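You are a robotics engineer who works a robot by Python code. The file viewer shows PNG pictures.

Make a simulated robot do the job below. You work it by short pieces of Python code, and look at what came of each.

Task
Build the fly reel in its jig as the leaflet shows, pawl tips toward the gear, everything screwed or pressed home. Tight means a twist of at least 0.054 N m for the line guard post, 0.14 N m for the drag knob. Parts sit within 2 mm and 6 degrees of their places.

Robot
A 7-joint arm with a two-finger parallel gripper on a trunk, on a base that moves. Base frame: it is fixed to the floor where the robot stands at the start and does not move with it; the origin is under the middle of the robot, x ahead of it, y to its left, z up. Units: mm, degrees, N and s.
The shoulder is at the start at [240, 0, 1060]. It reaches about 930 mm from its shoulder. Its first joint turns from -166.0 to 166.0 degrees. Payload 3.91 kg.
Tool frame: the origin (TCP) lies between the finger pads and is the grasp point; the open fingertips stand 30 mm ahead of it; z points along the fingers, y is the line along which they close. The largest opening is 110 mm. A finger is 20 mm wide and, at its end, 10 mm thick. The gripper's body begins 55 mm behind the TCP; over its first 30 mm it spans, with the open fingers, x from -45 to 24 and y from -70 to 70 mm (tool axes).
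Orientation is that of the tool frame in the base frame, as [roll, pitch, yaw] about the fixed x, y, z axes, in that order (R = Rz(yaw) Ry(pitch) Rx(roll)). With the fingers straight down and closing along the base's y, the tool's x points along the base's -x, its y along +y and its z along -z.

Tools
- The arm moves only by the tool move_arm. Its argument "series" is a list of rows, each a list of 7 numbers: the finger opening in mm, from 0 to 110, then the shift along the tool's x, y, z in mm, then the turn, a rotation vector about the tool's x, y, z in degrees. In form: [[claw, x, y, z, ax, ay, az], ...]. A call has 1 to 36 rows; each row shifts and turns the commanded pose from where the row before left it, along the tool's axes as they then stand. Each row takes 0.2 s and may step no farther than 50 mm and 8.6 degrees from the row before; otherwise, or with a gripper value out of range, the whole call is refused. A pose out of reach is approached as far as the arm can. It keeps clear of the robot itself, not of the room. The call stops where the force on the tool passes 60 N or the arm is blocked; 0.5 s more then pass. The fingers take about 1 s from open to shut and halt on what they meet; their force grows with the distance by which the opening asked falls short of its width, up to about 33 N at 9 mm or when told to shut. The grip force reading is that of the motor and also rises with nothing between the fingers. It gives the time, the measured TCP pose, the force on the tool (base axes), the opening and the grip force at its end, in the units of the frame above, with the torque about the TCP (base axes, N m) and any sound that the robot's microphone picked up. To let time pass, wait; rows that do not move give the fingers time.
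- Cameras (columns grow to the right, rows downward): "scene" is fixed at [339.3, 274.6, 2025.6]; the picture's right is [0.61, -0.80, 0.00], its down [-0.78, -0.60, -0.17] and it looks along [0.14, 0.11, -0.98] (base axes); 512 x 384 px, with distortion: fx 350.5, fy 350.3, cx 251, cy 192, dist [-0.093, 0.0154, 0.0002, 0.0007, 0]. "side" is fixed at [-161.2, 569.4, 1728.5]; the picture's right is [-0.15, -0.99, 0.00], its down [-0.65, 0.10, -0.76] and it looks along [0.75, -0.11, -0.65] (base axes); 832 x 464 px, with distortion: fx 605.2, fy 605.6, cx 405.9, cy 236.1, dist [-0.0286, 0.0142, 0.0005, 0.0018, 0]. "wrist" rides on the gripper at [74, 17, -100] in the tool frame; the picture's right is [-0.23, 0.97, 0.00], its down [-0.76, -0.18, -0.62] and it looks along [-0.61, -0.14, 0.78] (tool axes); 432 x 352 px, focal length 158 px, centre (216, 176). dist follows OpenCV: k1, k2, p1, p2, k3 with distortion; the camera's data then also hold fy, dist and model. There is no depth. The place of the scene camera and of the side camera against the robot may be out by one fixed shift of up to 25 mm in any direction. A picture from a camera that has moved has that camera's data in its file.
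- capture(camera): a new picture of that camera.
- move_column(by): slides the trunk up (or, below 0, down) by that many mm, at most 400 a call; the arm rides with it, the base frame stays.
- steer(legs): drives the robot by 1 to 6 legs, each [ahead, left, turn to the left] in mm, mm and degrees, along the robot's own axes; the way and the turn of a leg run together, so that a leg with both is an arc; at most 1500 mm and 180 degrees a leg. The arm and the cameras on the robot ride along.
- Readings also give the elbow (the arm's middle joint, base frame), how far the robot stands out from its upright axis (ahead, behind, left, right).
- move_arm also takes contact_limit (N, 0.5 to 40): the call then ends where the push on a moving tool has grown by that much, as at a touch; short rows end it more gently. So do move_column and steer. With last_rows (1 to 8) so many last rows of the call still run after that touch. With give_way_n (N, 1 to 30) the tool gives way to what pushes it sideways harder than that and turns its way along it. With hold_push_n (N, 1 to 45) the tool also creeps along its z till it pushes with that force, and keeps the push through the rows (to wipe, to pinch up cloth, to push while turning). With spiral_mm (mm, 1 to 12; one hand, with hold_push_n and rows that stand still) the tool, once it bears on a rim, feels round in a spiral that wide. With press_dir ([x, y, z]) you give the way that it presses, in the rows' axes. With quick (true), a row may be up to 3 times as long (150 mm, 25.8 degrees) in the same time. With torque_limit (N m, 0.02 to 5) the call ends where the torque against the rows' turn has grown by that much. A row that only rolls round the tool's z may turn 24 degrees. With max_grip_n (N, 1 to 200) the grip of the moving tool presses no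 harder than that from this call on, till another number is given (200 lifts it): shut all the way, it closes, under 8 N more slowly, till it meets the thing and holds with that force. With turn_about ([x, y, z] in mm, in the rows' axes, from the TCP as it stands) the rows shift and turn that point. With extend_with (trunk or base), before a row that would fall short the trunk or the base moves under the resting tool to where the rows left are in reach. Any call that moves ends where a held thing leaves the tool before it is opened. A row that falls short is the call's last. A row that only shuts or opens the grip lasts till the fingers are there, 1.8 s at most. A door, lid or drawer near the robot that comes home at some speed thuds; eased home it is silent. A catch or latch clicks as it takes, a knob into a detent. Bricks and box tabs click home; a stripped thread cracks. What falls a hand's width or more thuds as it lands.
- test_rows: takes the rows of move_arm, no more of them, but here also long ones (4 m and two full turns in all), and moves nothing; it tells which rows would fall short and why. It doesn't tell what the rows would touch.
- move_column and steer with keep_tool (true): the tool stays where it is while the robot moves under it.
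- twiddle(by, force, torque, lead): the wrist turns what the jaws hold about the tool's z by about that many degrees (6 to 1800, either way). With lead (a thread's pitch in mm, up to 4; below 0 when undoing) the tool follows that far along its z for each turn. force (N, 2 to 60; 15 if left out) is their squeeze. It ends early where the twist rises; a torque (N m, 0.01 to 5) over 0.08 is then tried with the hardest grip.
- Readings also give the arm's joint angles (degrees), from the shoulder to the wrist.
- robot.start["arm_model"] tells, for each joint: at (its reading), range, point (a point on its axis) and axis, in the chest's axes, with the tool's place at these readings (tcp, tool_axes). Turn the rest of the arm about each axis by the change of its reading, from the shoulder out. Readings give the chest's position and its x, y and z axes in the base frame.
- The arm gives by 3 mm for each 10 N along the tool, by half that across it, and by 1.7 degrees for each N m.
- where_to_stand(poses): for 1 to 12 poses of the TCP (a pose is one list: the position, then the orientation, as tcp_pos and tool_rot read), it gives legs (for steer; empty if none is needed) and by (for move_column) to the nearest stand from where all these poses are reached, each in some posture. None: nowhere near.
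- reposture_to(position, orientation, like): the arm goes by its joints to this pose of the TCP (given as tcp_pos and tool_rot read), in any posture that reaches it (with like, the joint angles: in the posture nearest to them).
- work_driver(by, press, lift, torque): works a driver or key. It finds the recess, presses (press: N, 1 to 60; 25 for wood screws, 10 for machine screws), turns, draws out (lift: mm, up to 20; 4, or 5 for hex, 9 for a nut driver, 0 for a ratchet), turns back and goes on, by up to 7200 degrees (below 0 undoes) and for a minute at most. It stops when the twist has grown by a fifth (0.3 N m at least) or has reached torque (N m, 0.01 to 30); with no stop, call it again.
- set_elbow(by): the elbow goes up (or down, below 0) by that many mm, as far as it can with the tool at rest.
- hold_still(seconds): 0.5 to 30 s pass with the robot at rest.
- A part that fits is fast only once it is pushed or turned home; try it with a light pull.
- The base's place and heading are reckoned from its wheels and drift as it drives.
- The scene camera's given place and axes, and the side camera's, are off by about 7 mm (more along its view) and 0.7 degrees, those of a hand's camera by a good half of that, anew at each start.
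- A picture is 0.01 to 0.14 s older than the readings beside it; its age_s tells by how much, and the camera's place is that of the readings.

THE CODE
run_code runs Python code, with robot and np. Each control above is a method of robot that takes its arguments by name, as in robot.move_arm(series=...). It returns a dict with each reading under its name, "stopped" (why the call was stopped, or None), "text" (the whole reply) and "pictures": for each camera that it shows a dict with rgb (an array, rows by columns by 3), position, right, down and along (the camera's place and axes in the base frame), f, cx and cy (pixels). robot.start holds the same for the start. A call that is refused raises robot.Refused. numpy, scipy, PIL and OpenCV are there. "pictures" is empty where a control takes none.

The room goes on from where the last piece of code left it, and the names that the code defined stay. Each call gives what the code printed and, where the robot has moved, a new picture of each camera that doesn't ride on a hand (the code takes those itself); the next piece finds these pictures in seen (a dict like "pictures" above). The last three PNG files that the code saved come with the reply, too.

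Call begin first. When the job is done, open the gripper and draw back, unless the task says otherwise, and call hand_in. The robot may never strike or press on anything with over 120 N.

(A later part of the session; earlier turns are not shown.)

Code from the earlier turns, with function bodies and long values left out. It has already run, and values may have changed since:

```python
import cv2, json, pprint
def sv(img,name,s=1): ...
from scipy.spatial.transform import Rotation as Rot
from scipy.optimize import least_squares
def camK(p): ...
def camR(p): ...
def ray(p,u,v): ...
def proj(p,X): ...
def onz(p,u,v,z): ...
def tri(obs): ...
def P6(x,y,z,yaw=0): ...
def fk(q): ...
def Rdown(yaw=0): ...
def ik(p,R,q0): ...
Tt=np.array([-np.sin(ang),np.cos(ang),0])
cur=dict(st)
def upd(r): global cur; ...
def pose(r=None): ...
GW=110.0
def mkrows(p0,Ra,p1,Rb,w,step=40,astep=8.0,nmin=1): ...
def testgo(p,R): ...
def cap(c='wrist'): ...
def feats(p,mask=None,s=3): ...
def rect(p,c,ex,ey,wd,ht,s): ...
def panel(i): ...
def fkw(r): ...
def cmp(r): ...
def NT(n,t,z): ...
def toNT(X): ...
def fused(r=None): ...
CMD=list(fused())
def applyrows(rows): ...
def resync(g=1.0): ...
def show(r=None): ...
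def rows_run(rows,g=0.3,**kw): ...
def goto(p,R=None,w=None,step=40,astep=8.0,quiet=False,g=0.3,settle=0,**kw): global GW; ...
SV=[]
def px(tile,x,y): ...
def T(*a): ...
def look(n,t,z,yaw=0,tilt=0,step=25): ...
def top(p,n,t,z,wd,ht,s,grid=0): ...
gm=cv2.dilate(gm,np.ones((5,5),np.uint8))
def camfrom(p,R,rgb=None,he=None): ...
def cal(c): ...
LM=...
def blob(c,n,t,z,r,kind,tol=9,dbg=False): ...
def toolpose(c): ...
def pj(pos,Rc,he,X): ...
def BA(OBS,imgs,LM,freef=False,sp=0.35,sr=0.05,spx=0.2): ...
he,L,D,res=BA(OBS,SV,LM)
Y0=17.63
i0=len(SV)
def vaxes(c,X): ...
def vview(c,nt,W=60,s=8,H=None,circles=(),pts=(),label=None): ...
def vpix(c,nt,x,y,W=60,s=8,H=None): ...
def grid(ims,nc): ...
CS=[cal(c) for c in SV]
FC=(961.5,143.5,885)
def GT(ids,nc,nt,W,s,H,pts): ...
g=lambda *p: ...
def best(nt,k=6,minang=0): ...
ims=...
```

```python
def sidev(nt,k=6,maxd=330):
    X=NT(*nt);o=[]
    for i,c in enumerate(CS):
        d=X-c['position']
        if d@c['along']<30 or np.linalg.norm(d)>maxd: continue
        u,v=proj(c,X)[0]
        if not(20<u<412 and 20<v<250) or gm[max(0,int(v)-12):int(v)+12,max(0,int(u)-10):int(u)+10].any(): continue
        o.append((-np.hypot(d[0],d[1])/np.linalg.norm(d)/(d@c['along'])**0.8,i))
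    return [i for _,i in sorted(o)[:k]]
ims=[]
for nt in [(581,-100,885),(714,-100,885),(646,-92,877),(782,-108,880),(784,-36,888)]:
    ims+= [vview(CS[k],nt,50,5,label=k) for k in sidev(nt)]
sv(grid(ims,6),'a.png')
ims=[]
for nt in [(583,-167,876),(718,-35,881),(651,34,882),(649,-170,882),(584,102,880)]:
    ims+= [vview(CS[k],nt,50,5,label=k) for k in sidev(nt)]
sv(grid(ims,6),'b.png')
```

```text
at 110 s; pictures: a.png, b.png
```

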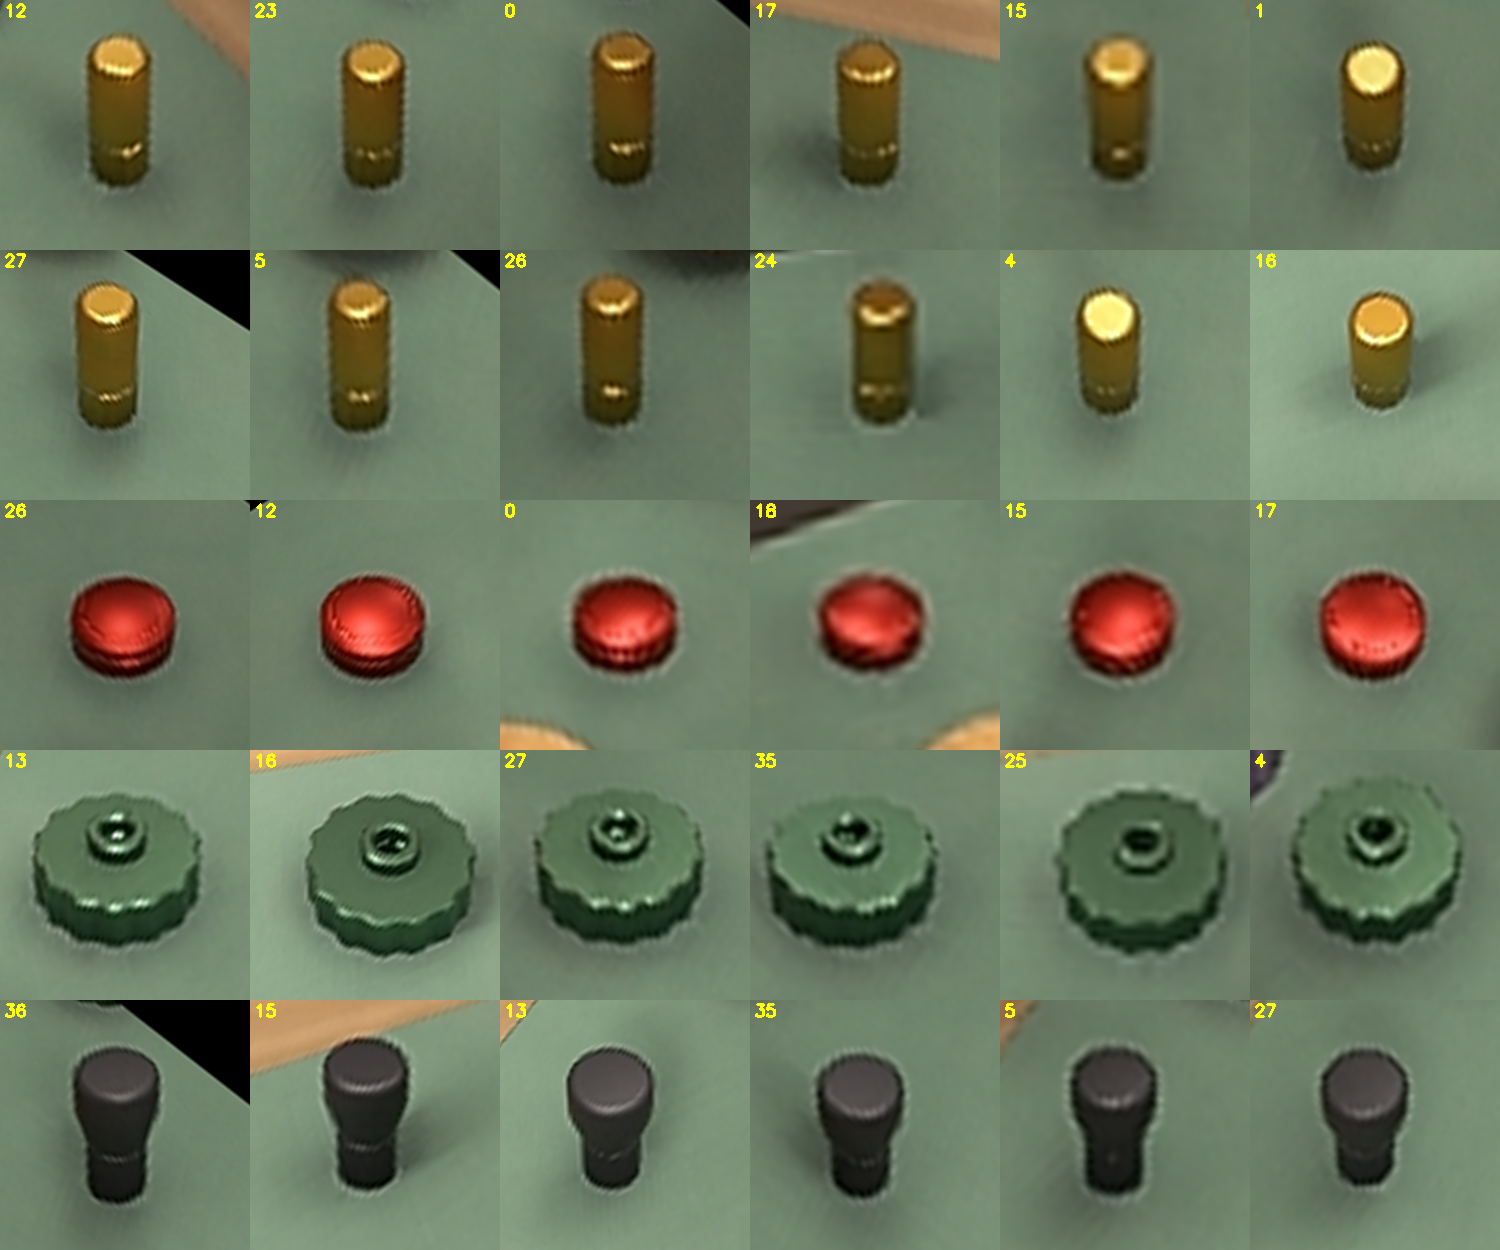

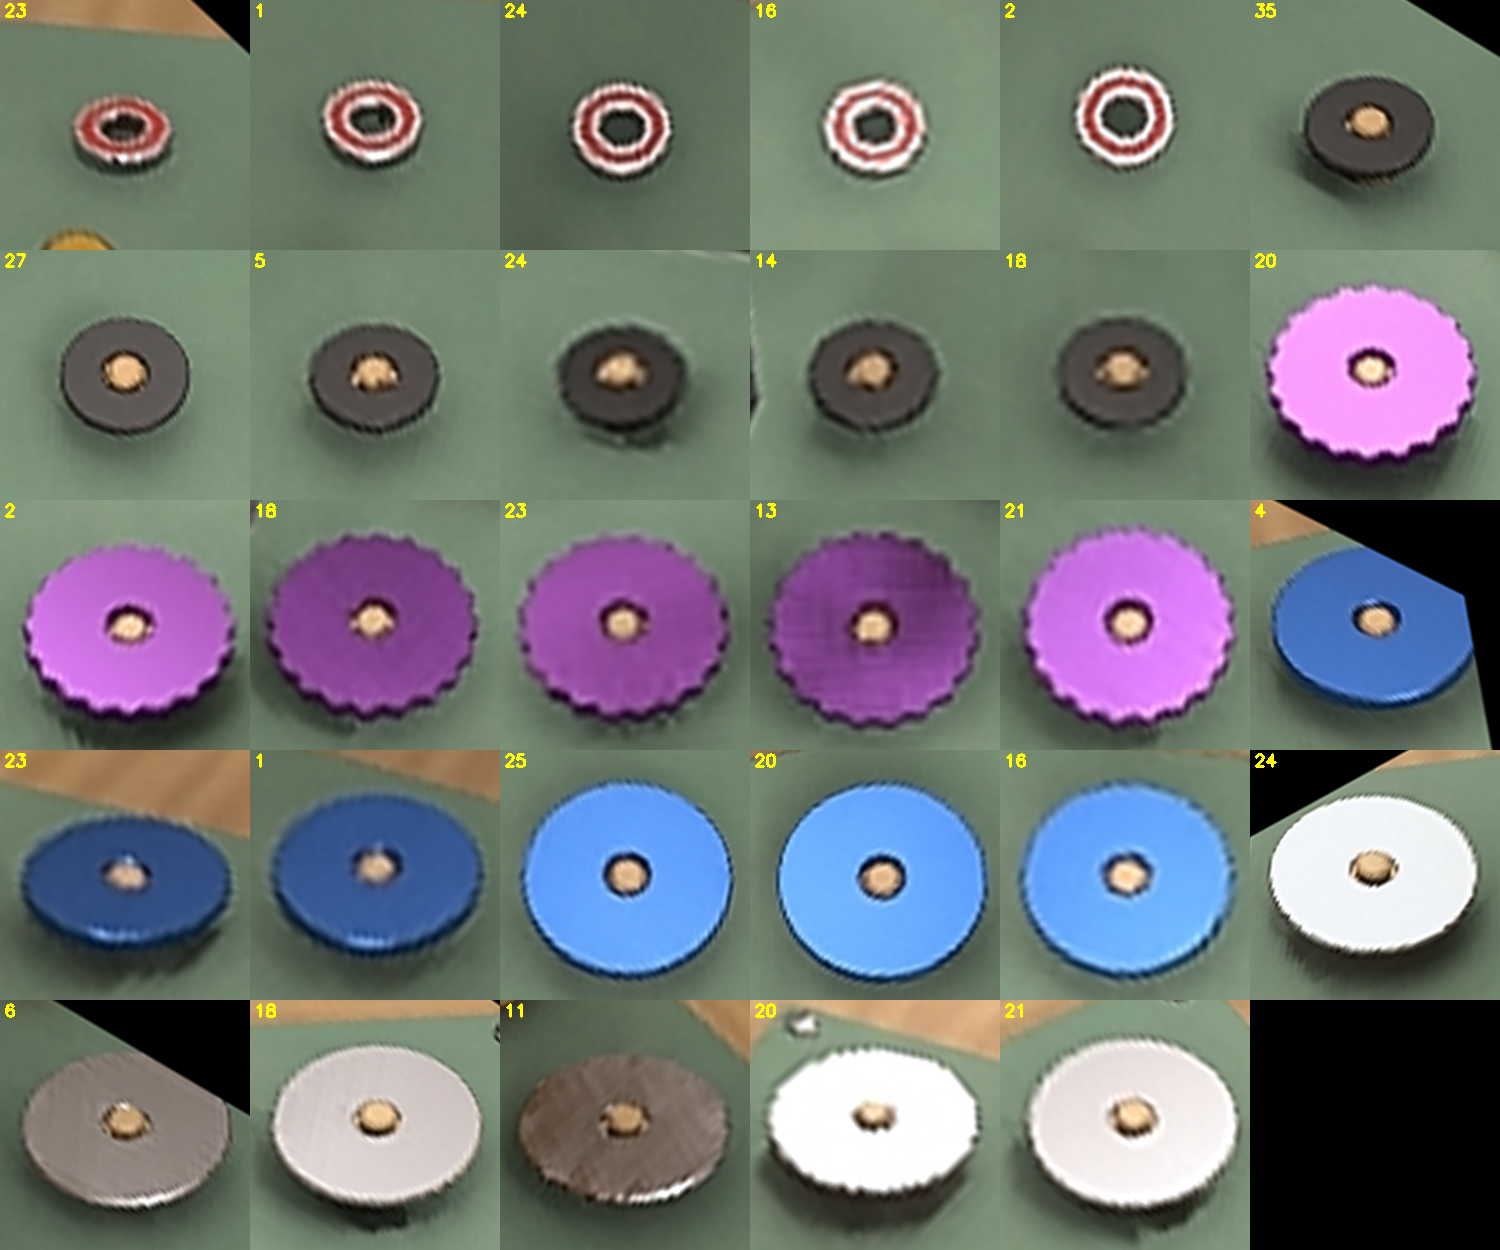

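```python
def still(s=0.5):
    r=upd(robot.hold_still(seconds=s));return r
def snap(s=0.5):
    still(s);c=cap();SV.append(c);CS.append(cal(c));return CS[-1]
def setw(w,**kw):
    global GW
    GW=w;return rows_run([[w,0,0,0,0,0,0]],g=0,**kw)
goto(NT(700,276,990),Rdown(Y0),quiet=True)
goto(NT(663,276,925),Rdown(Y0),step=20)
FI={}
for w in (110,60,30,12,0):
    setw(w);FI[w]=snap();print(w,cur['gripper_width'],cur['finger_force'],len(SV)-1)
r=goto(NT(663,276,912),step=5)
r=goto(NT(663,276,899),step=1,contact_limit=3);print(r['text'])
still(1);show();FI['t']=snap()
goto(NT(663,276,925),step=10)
sv(grid([cv2.resize(FI[k]['rgb'][60:240,120:360],None,fx=2.2,fy=2.2,interpolation=cv2.INTER_CUBIC) for k in FI],3),'a.png')
```

```text
t 112.7 NT [662.78 275.44 923.79] rot [179.9, 0.0, -162.2] F [-0.1, -0.4, 0.2] T [0.05, 0.01, -0.01] w 110.0 gf 0.0 q [27, 103, -87, 118, -78, 86, -89] ez 1143.8 stop None
110 110.0 0.1 37
60 60.5 0.1 38
30 30.3 0.0 39
12 12.2 0.1 40
0 0.1 23.3 41
t 119.9 NT [663.49 276.48 911.96] rot [-180.0, 0.0, -162.1] F [-0.9, -0.8, -0.1] T [0.03, -0.01, 0.02] w 0.1 gf 23.4 q [27, 102, -88, 118, -79, 86, -89] ez 1139.2 stop None
t 122.8 NT [663.   276.21 904.08] rot [-180.0, 0.0, -162.2] F [-0.9, 0.2, 1.0] T [-0.01, -0.01, 0.01] w 0.1 gf 23.4 q [27, 102, -89, 118, -80, 85, -89] ez 1131.1 stop stopped in row 12: the force on the tool changed by as much as was asked; the commanded pose now lies on the row's line, as far along as the tool got
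time_s: 122.8
tcp_pos: [543.1, 469.4, 904.3]
tool_rot: [-180.0, 0.0, -162.2]
contact_force: [-0.9, 0.2, 1.0]
torque: [-0.01, -0.01, 0.01]
gripper_width: 0.1
finger_force: 23.4
joint angles: [26.7, 101.5, -89.4, 118.4, -79.7, 85.0, -88.7]
elbow: [625.4, 119.0, 1131.1]
joints allow a turn about the tool's z of: [260.0, -80.0]
trunk travel left (down, up): [-577.0, 106.0]
robot x, y, heading: [46.4, 62.7, 17.9]
stands out: [658.0, 340.0, 340.0, 340.0]
chest position: [178.0, 108.9, 1061.3]
chest axes: [[0.9521, 0.3058, 0.0001], [-0.3058, 0.9521, 0.0], [0.0, 0.0, 1.0]]
stopped in row 12: the force on the tool changed by as much as was asked; the commanded pose now lies on the row's line, as far along as the tool got
t 123.8 NT [663.03 276.3  904.05] rot [179.9, 0.0, -162.2] F [-0.3, 0.3, -0.7] T [0.03, 0.0, 0.02] w 0.1 gf 23.7 q [27, 102, -89, 118, -80, 85, -89] ez 1131.1 stop None
t 125.2 NT [663.55 276.21 926.01] rot [179.9, 0.0, -162.2] F [-0.3, 0.8, -0.5] T [0.02, 0.0, -0.05] w 0.1 gf 23.2 q [27, 103, -87, 118, -77, 87, -89] ez 1146.0 stop None
at 125 s; pictures: scene, side, a.png
```

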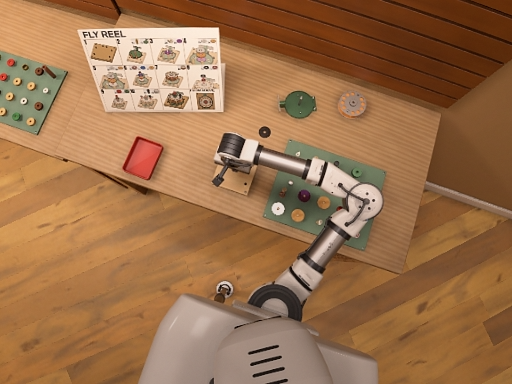

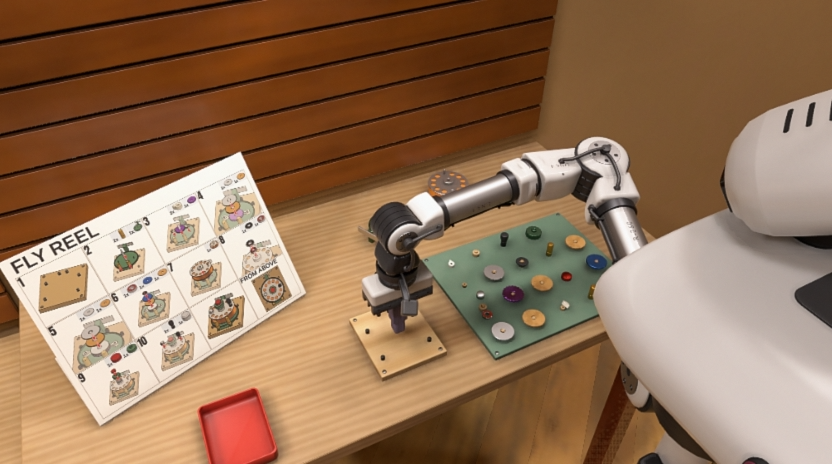

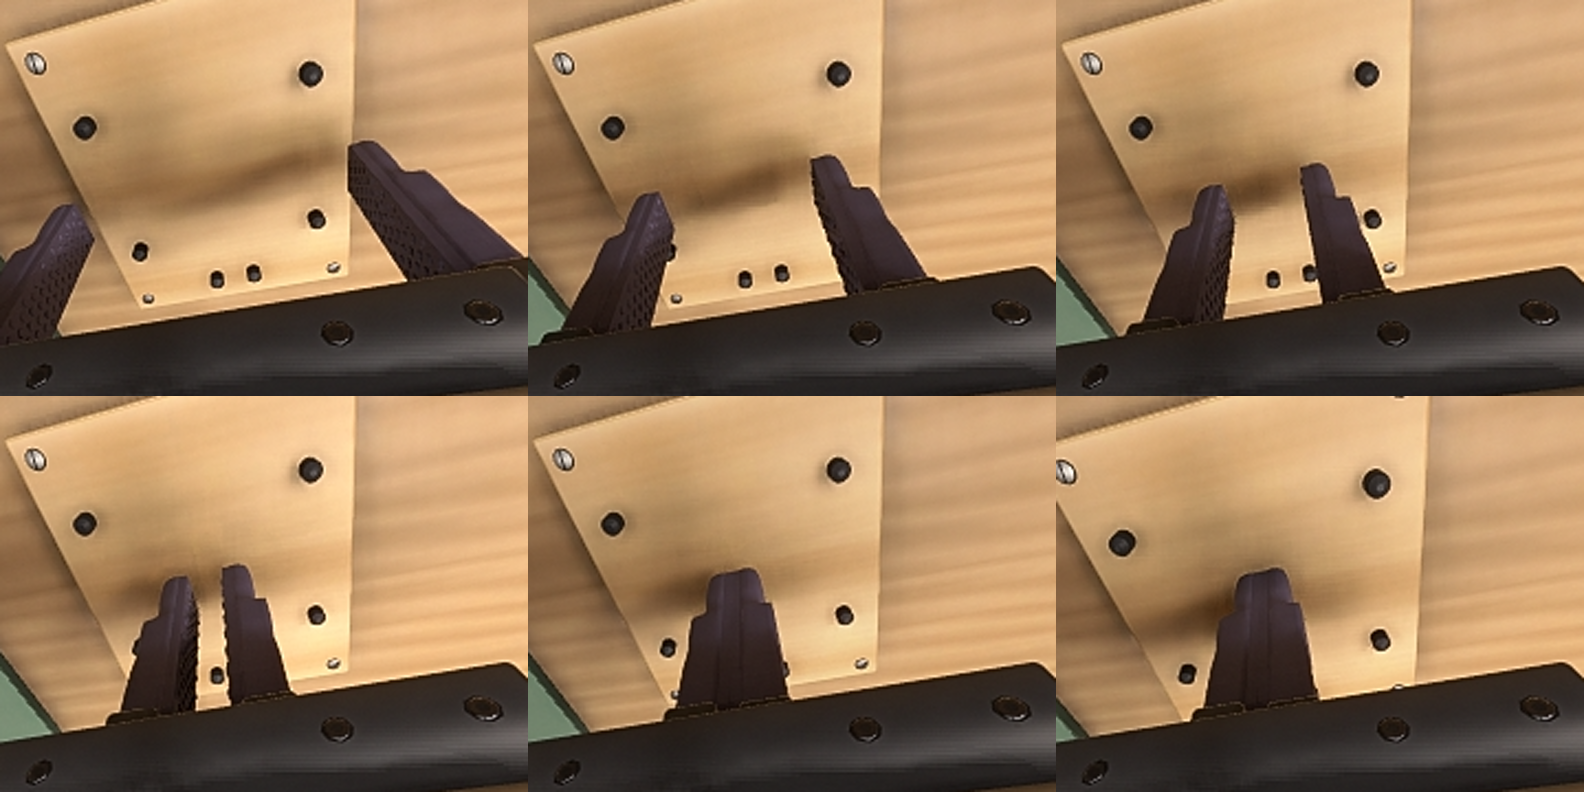

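```python
def toolcam(c): return camfrom(np.zeros(3),np.eye(3),c['rgb'])
def fside(c,x=10,y0=0,z0=5,W=130,H=80,s=6):
    im=rect(toolcam(c),np.array([x,y0,z0]),np.array([0,-1.,0]),np.array([0,0,-1.]),W,H,s).copy()
    for y in range(-70,71,10):
        xx=int((W/2-(y-y0))*s);cv2.line(im,(xx,im.shape[0]-60),(xx,im.shape[0]),(255,255,0),1)
    for z in range(-30,50,10):
        yy=int((H/2+(z-z0))*s);cv2.line(im,(0,yy),(im.shape[1],yy),(0,255,255) if z!=30 else (255,0,0),1)
    return im
sv(grid([fside(FI[k]) for k in (110,60,30,0)],2),'a.png')
ims=[top(CS[k],663,276,874,150,170,3.4,20) for k in (7,9,10,11,8,37)]
for im in ims:
    for a in(-1,1):
        for b in (-1,1): pass
sv(grid(ims,3),'b.png')
sv(((ims[0].astype(float)+ims[3]+ims[1])/3).astype('u1'),'c.png',1.6)
```

```text
at 125 s; pictures: a.png, b.png, c.png
```

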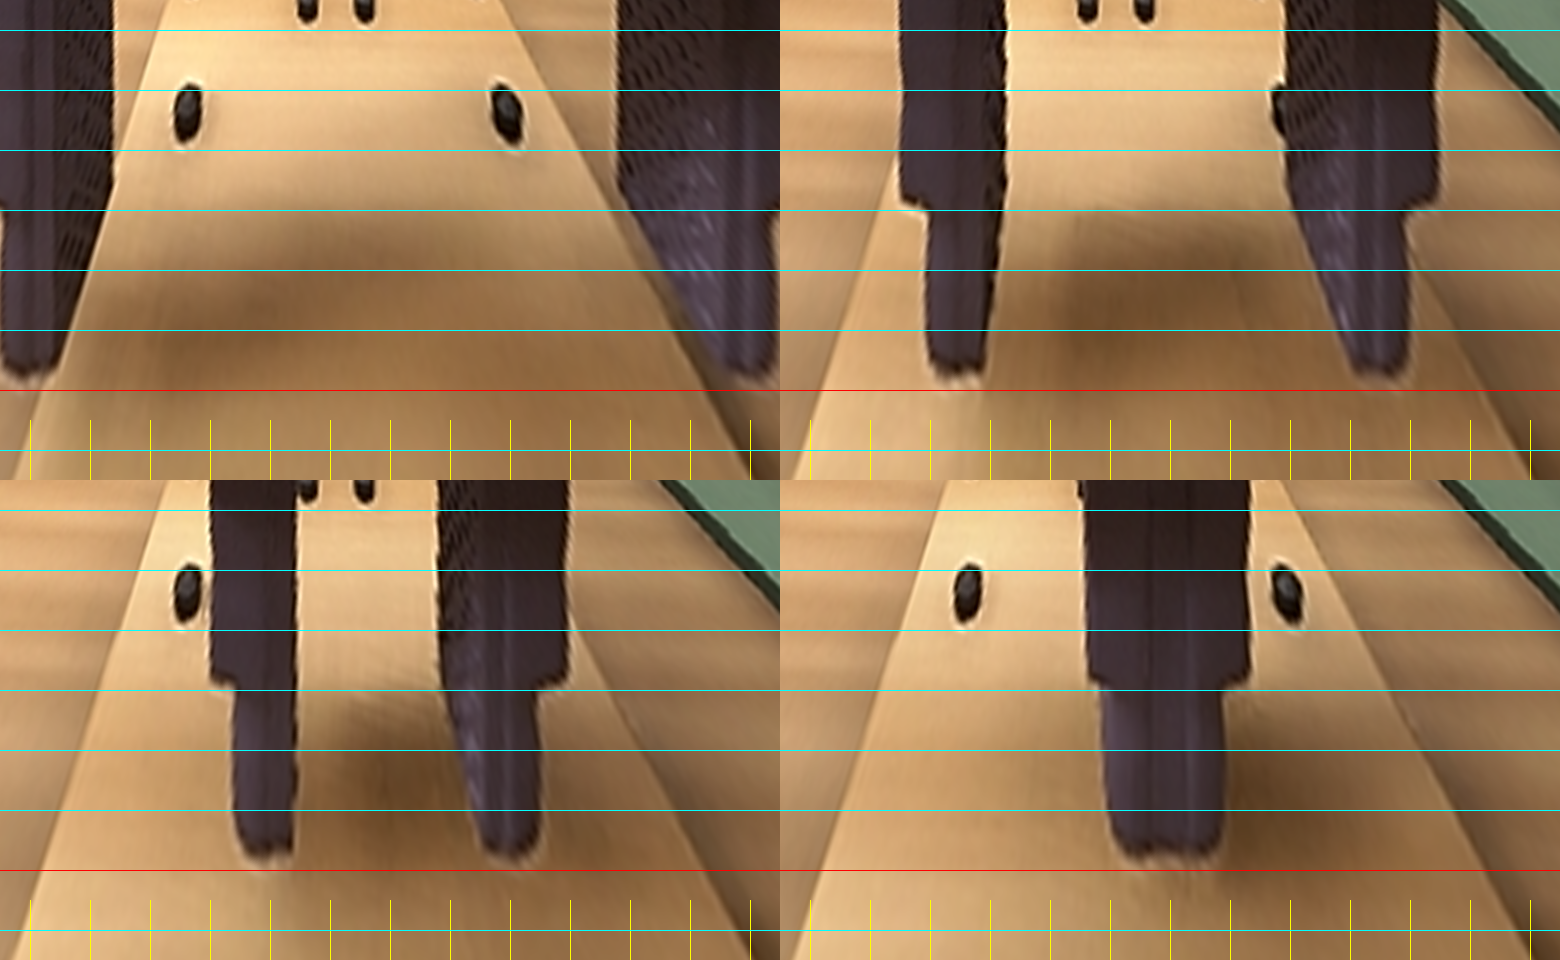

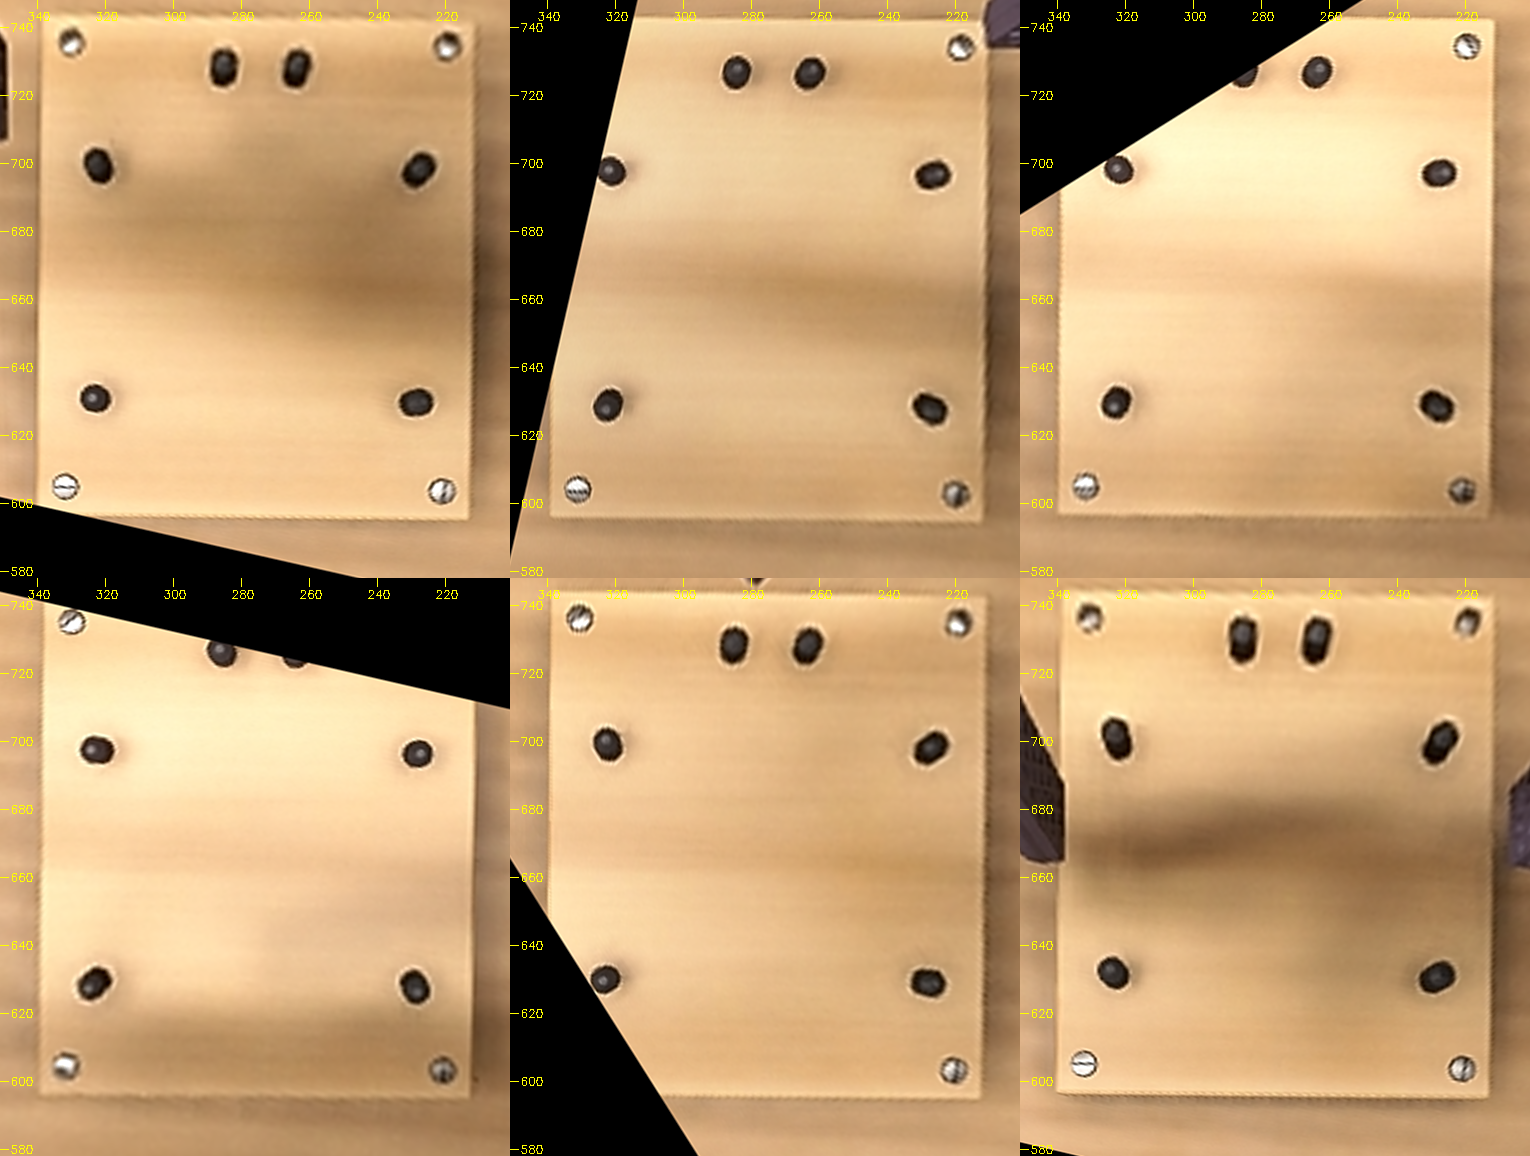

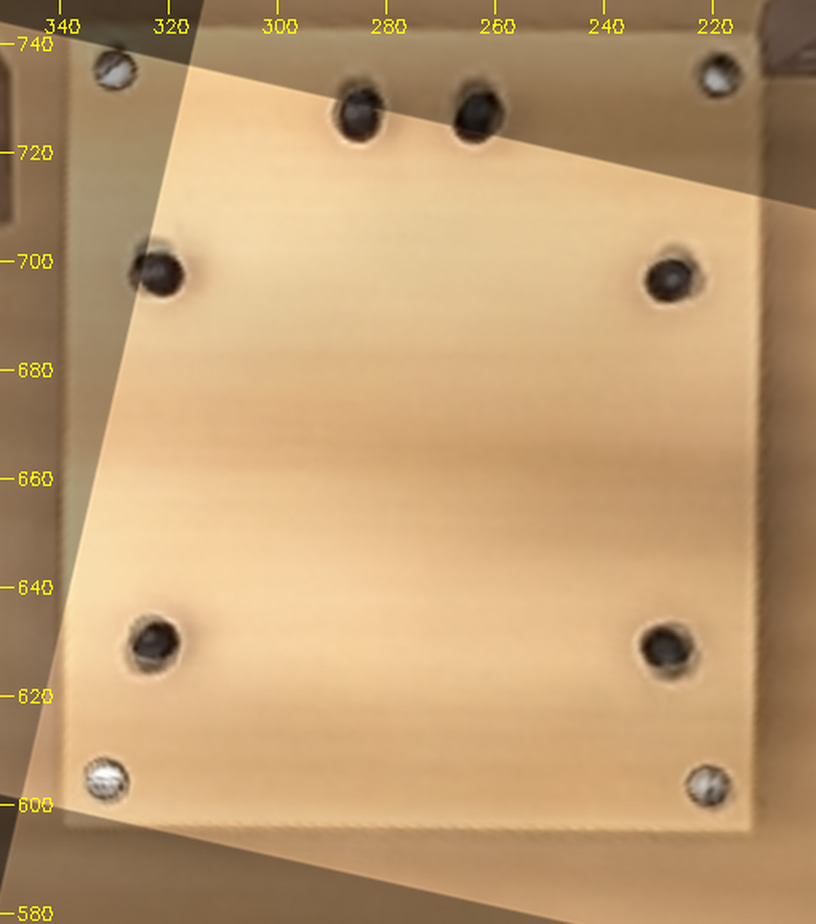

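```python
for k in L: LM[k]=(*L[k],*LM[k][3:])
def meas(s=0.5):
    still(s);c=cap();return (*toolpose(c),c)
def rerr(Ra,Rb): return Rot.from_matrix(Ra@Rb.T).as_rotvec(degrees=True)
def fine(p,R=None,tol=0.35,n=5,verbose=False,ztol=None):
    p=np.array(p,float);R=CMD[1].copy() if R is None else R
    if np.linalg.norm(p-CMD[0])>2.5 or np.linalg.norm(rerr(R,CMD[1]))>0.6: goto(p,R,step=15,astep=5,quiet=True,g=0)
    for i in range(n+1):
        m,Rm,c=meas();e=p-m;er=rerr(R,Rm)
        if verbose: print('   fine',i,toNT(e),er)
        if (np.hypot(e[0],e[1])<tol and abs(e[2])<(ztol or 1.5*tol) and np.linalg.norm(er)<0.25) or i==n: break
        Rn=Rot.from_rotvec(0.8*er,degrees=True).as_matrix()@CMD[1]
        rows_run(mkrows(CMD[0],CMD[1],CMD[0]+0.8*e,Rn,GW),g=0)
    CMD[0],CMD[1]=m.copy(),Rm.copy()
    SV.append(c);CS.append(cal(c));print('fine',i,'err',toNT(m-p),rerr(Rm,R),'img',len(CS)-1)
    return CS[-1]
def loc(c,keys,tol=3):
    ob=[]
    for k in keys:
        v=LM[k];uv=proj(c,NT(*v[:3]))[0]
        if (NT(*v[:3])-c['position'])@c['along']<30 or not(0<uv[0]<432 and 0<uv[1]<220): continue
        b=blob(c,*v,tol=tol)
        if b: ob.append((NT(*v[:3]),b[0]))
    if not ob: return None
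    X=np.array([o[0] for o in ob]);uv=np.array([o[1] for o in ob])
    def f(x):
        d=camfrom(c['tp']+x[:3],Rot.from_rotvec(x[3:],degrees=True).as_matrix()@c['tR'])
        return np.r_[((proj(d,X)-uv)/0.12).ravel(),x[:3]/0.5,x[3:]/0.04]
    s=least_squares(f,np.zeros(6),loss='soft_l1',f_scale=2);return toNT(s.x[:3]),len(ob)
JK=['j1','j2','j3','j4','j5','j6']
setw(110)
for tg in [(663,276,950),(663,276,935),(665,276,935),(665,277,935),(663,276,925)]:
    c=fine(NT(*tg),Rdown(Y0),verbose=True);print('  visual minus reading',loc(c,JK))
for dz in (15,10,-10,-10,-10):
    goto(CMD[0]+[0,0,dz],step=4,quiet=True,g=0);c=snap();print(dz,toNT(c['tp']),loc(c,JK))
```

```text
fine 0 [-0.32 -1.01  0.45] [ 0.02 -0.08  0.12]
   fine 1 [-0.31 -0.25  0.78] [ 0.05 -0.07  0.08]
   fine 2 [ 0.6   0.82 -0.22] [ 0.06 -0.03  0.12]
   fine 3 [-0.43  0.03  0.36] [ 0.   -0.11  0.09]
   fine 4 [-0.43  0.03  0.36] [ 0.   -0.11  0.09]
   fine 5 [ 0.74  0.54 -1.34] [ 0.02 -0.06 -0.39]
fine 5 err [-0.74 -0.54  1.34] [-0.02  0.06  0.39] img 43
  visual minus reading (array([ 0.21, -0.28,  0.04]), 6)
   fine 0 [ 0.25  0.44 -0.01] [ 0.05 -0.01  0.09]
   fine 1 [ 0.22  0.42 -0.06] [ 0.05 -0.01  0.09]
   fine 2 [-0.39 -1.2  -0.24] [ 0.01 -0.01  0.08]
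   fine 3 [ 0.51  0.38 -0.04] [ 0.03 -0.03  0.11]
   fine 4 [ 0.1   0.04 -0.36] [-0.31  0.34 -0.32]
   fine 5 [-0.41  0.2   0.39] [ 0.01 -0.03  0.12]
fine 5 err [ 0.41 -0.2  -0.39] [-0.01  0.03 -0.12] img 44
  visual minus reading (array([ 0.41, -0.07,  0.6 ]), 6)
   fine 0 [1.59 0.2  0.39] [ 0.01 -0.03  0.12]
   fine 1 [ 0.3  -0.19  0.08] [-0.02 -0.03  0.09]
   fine 2 [ 0.3  -0.19  0.08] [-0.02 -0.03  0.09]
   fine 3 [ 0.3  -0.19  0.08] [-0.02 -0.03  0.09]
   fine 4 [ 0.04  0.5  -0.38] [-0.04 -0.01 -0.43]
   fine 5 [-0.71  0.23  0.27] [ 0.02 -0.07  0.12]
fine 5 err [ 0.71 -0.23 -0.27] [-0.02  0.07 -0.12] img 45
  visual minus reading (array([ 0.31, -0.41,  0.5 ]), 6)
   fine 0 [-0.72  1.23  0.26] [ 0.01 -0.04  0.12]
   fine 1 [-0.2  -0.17 -0.3 ] [-0.   -0.06  0.05]
fine 1 err [0.2  0.17 0.3 ] [ 0.    0.06 -0.05] img 46
  visual minus reading (array([ 0.33, -0.53, -0.  ]), 6)
   fine 0 [ 0.31 -0.41  0.36] [ 0.   -0.03  0.12]
   fine 1 [0.24 0.96 0.49] [-0.01 -0.05  0.14]
   fine 2 [-0.8  -0.57  0.33] [ 0.    0.   -0.36]
   fine 3 [ 0.89 -0.52 -0.92] [-0.03 -0.09  0.1 ]
   fine 4 [-0.1   0.8   0.14] [-0.02 -0.09  0.14]
   fine 5 [0.32 0.18 0.05] [ 0.02  0.29 -0.05]
fine 5 err [-0.32 -0.18 -0.05] [-0.02 -0.29  0.05] img 47
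  visual minus reading (array([ 0.13, -0.19,  0.23]), 6)
15 [662.88 275.64 938.18] (array([ 0.1 , -0.14,  0.74]), 6)
10 [662.65 275.75 948.79] (array([ 0.4 , -0.07,  0.27]), 6)
-10 [663.04 276.09 939.93] (array([ 0.3 , -0.3 , -0.01]), 6)
-10 [663.87 276.48 929.05] (array([ 0.31, -0.51,  0.36]), 6)
-10 [663.1  276.26 919.29] (array([ 0.34, -0.73,  0.37]), 6)
at 159 s; pictures: scene, side
```

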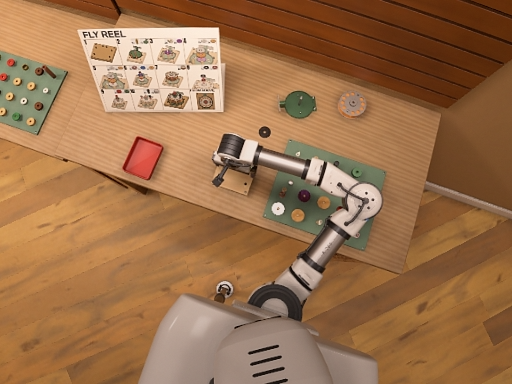

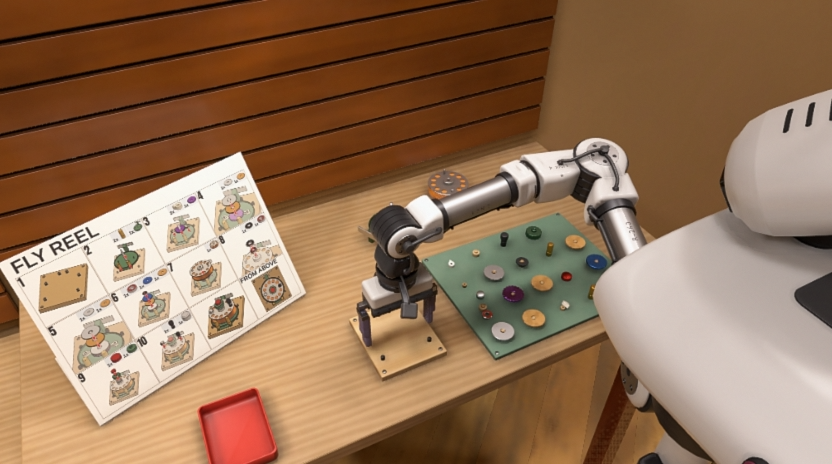

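```python
def fine(p,R=None,tol=0.5,n=4,verbose=False,ztol=None):
    p=np.array(p,float);R=CMD[1].copy() if R is None else R
    if np.linalg.norm(p-CMD[0])>1.5 or np.linalg.norm(rerr(R,CMD[1]))>0.6: goto(p,R,step=10,astep=4,quiet=True,g=0)
    for i in range(n+1):
        m,Rm,c=meas();e=p-m;er=rerr(R,Rm)
        if verbose: print('   fine',i,toNT(e),er)
        if (np.hypot(e[0],e[1])<tol and abs(e[2])<(ztol or 1.5*tol) and np.linalg.norm(er)<0.6) or i==n: break
        Rn=Rot.from_rotvec((0.6 if np.linalg.norm(er)>0.3 else 0)*er,degrees=True).as_matrix()@CMD[1]
        rows_run(mkrows(CMD[0],CMD[1],CMD[0]+0.65*e,Rn,GW),g=0)
    CMD[0],CMD[1]=m.copy(),Rm.copy()
    SV.append(c);CS.append(cal(c));print('fine',i,'err',toNT(m-p),rerr(Rm,R),'img',len(CS)-1)
    return CS[-1]
def YR(y): return Rdown(Y0+y)
def crop(c,s=3.5): return cv2.resize(c['rgb'][30:215,95:345],None,fx=s,fy=s,interpolation=cv2.INTER_CUBIC)
goto(NT(663,276,1000),quiet=True)
goto(NT(850,150,1010),YR(0),w=40,quiet=True)
goto(NT(962.6,143.1,1000),YR(0),step=25)
c1=fine(NT(962.6,143.1,965))
r=goto(NT(962.6,143.1,918),step=5,contact_limit=5)
c2=fine(NT(962.6,143.1,915))
cir=[(962.6,143.1,864.7,4),(962.6,143.1,916,4),(962.6,143.1,928.6,3),(962.6,143.1,866,52)]
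sv(np.hstack([vview(c,(962.6,143.1,890),130,6,circles=cir) for c in (c1,c2)]),'a.png')
```

```text
t 163.0 NT [ 962.07  142.67 1000.01] rot [-179.8, -0.1, -162.1] F [0.3, -0.2, -0.1] T [-0.04, -0.05, -0.01] w 40.3 gf 0.1 q [17, 102, -88, 50, -82, 100, -146] ez 1139.8 stop None
fine 2 err [-0.31 -0.15  0.06] [-0.07 -0.16  0.17] img 53
t 168.9 NT [962.4  142.57 918.03] rot [-179.8, 0.1, -162.1] F [0.1, -0.4, -0.4] T [-0.01, -0.01, -0.03] w 40.3 gf 0.1 q [19, 96, -91, 56, -85, 93, -143] ez 1099.2 stop None
fine 0 err [-0.07 -0.37  0.71] [-0.02  0.02  0.06] img 54
at 170 s; pictures: scene, side, a.png
```

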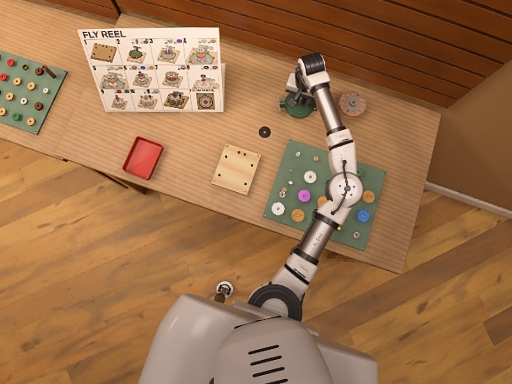

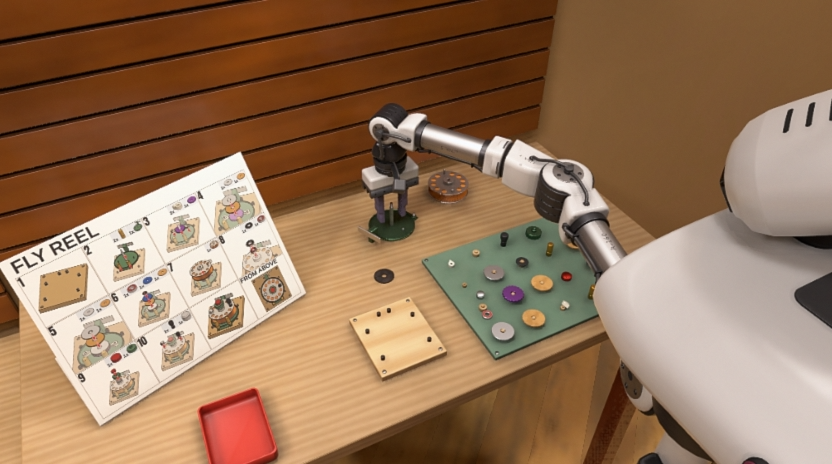

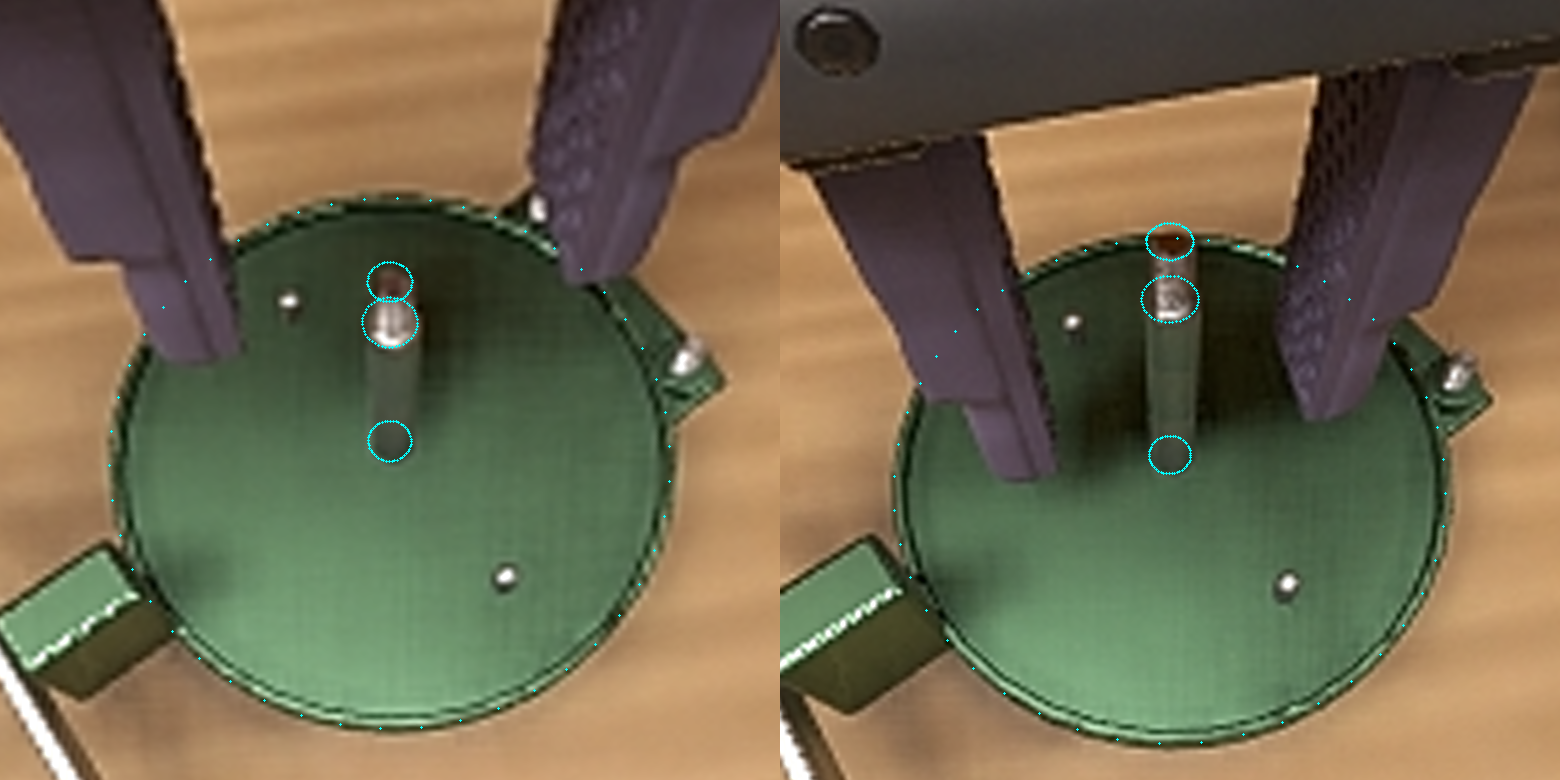

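```python
setw(14);setw(0);still(0.5);show()
c3=snap();Pg,Rg=c3['tp'].copy(),c3['tR'].copy()
r=goto(CMD[0]+[0,0,15],step=3)
r=goto(CMD[0]+[0,0,50],step=10)
still(1);show();c4=snap()
def inhand(c,c0):
    d=camfrom(c0['tp'],c0['tR'],c['rgb']);return d
sv(np.hstack([vview(c,(962.6,143.1,880),150,5.2,circles=cir,pts=[(931.94,130.14,872),(992.53,155.95,872.4)]) for c in (c3,inhand(c4,c3))]),'a.png')
```

```text
t 172.1 NT [962.29 143.08 915.83] rot [-179.9, 0.1, -162.1] F [0.3, -0.5, -0.5] T [0.06, 0.01, -0.02] w 6.7 gf 32.5 q [19, 96, -91, 56, -85, 93, -143] ez 1101.3 stop None
t 174.0 NT [962.83 142.45 929.77] rot [-179.8, 0.1, -162.1] F [-0.3, -0.3, -2.1] T [-0.01, 0.02, -0.01] w 6.7 gf 33.0 q [19, 97, -90, 55, -84, 94, -144] ez 1109.2 stop None
t 175.5 NT [962.18 143.97 981.25] rot [-179.8, 0.1, -162.1] F [-0.9, 0.6, -1.8] T [-0.01, -0.02, 0.0] w 6.7 gf 32.8 q [18, 101, -88, 52, -82, 98, -145] ez 1131.8 stop None
t 176.5 NT [962.33 143.13 981.12] rot [-179.8, 0.1, -162.1] F [0.0, 1.0, -0.8] T [0.0, -0.02, 0.03] w 6.7 gf 32.7 q [18, 101, -88, 52, -82, 98, -145] ez 1131.8 stop None
at 177 s; pictures: scene, side, a.png
```

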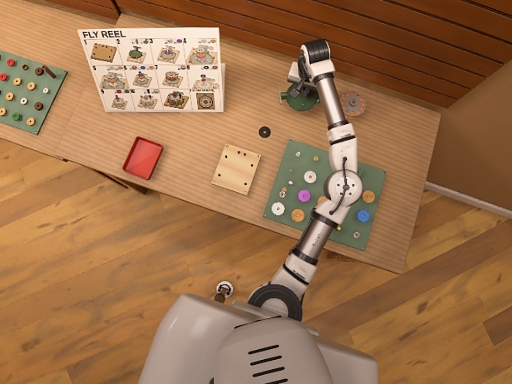

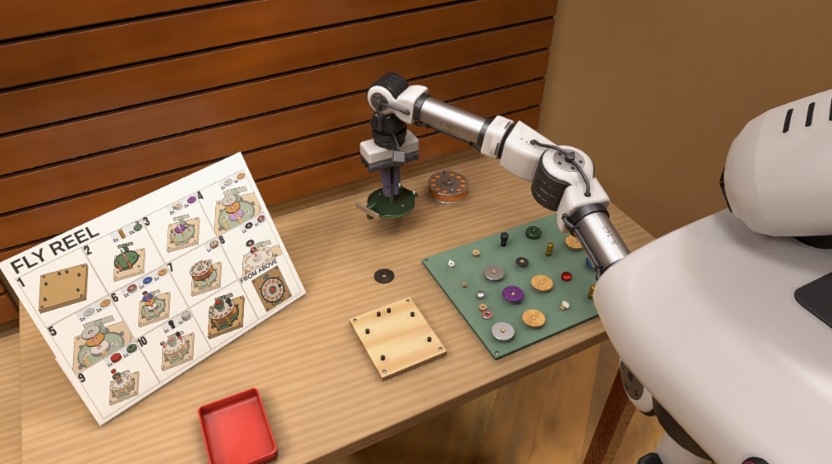

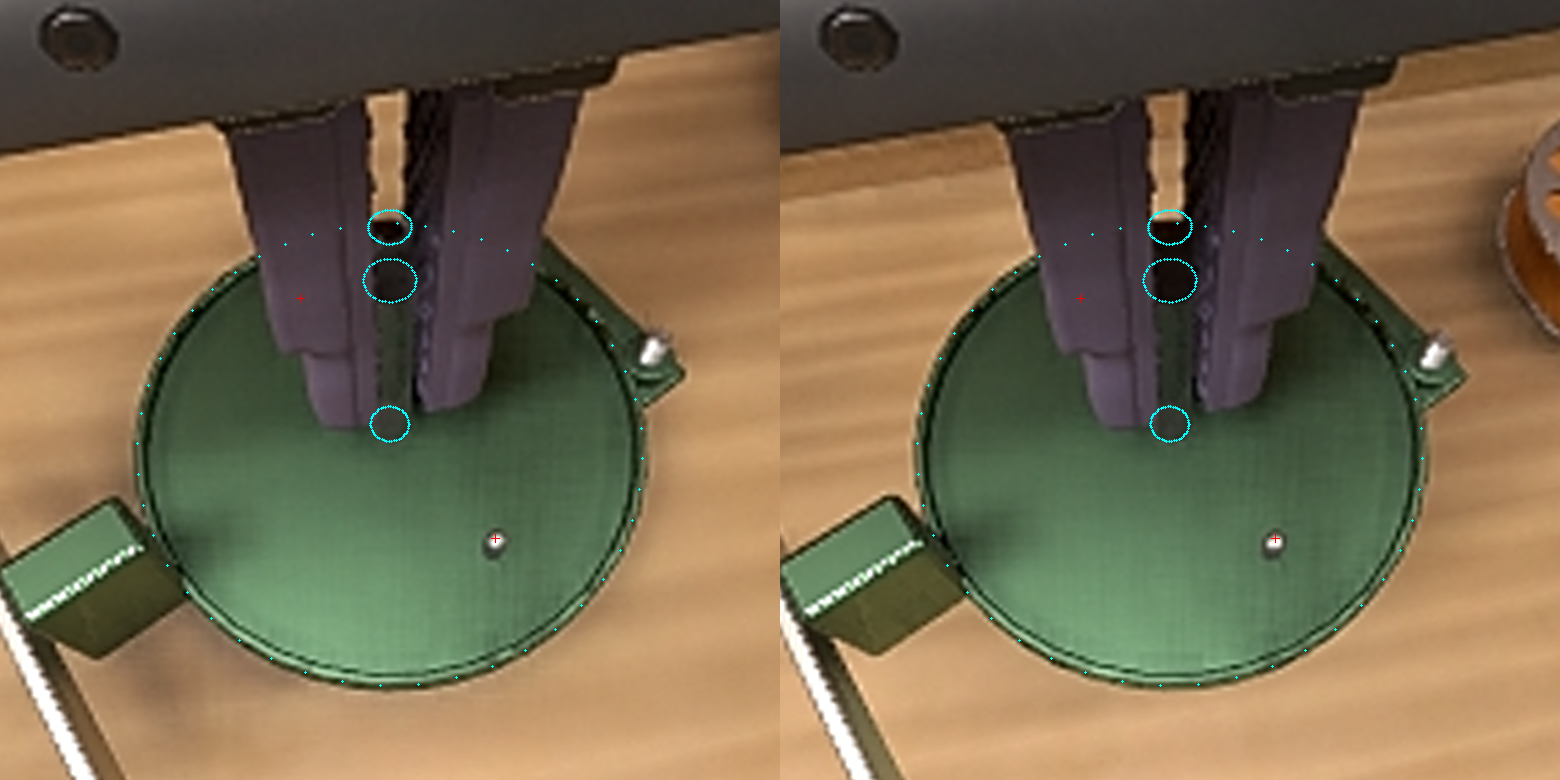

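```python
def Rz(a): return Rot.from_euler('z',a,degrees=True).as_matrix()
JC=np.array([663.0,275.85])
Rf=Rz(-113.7)@Rg
offF=Rg.T@(NT(962.5,143.0,Pg[2])-Pg);print(offF)
goto(NT(800,200,1000),Rz(-57)@Rg,step=20,astep=5,quiet=True)
goto(NT(*JC,990),Rf,step=20,astep=5)
c5=fine(NT(*JC,944)-Rf@offF,Rf,tol=0.4)
def overlay_pins(z): return [(LM[k][0],LM[k][1],z,3.6) for k in JK]
sv(np.hstack([top(c5,663,276,880,170,170,4.5),vview(inhand(c5,c3),(962.6,143.1,880),170,4.5,circles=cir,pts=[(931.94,130.14,872),(992.53,155.95,872.4),(904.88,198.65,892.21),(961.97,222.79,892.83),(963.48,86.57,877.03)])]),'a.png')
```

```text
[ 0.06  0.09 -0.  ]
t 182.7 NT [662.97 275.78 990.01] rot [179.8, 0.3, 84.2] F [0.7, 0.1, -1.0] T [0.02, 0.0, 0.01] w 7.0 gf 32.7 q [28, 110, -82, 115, -68, 89, 22] ez 1191.3 stop None
fine 4 err [-1.32  1.08  0.43] [0.26 0.12 0.03] img 57
at 188 s; pictures: scene, side, a.png
```

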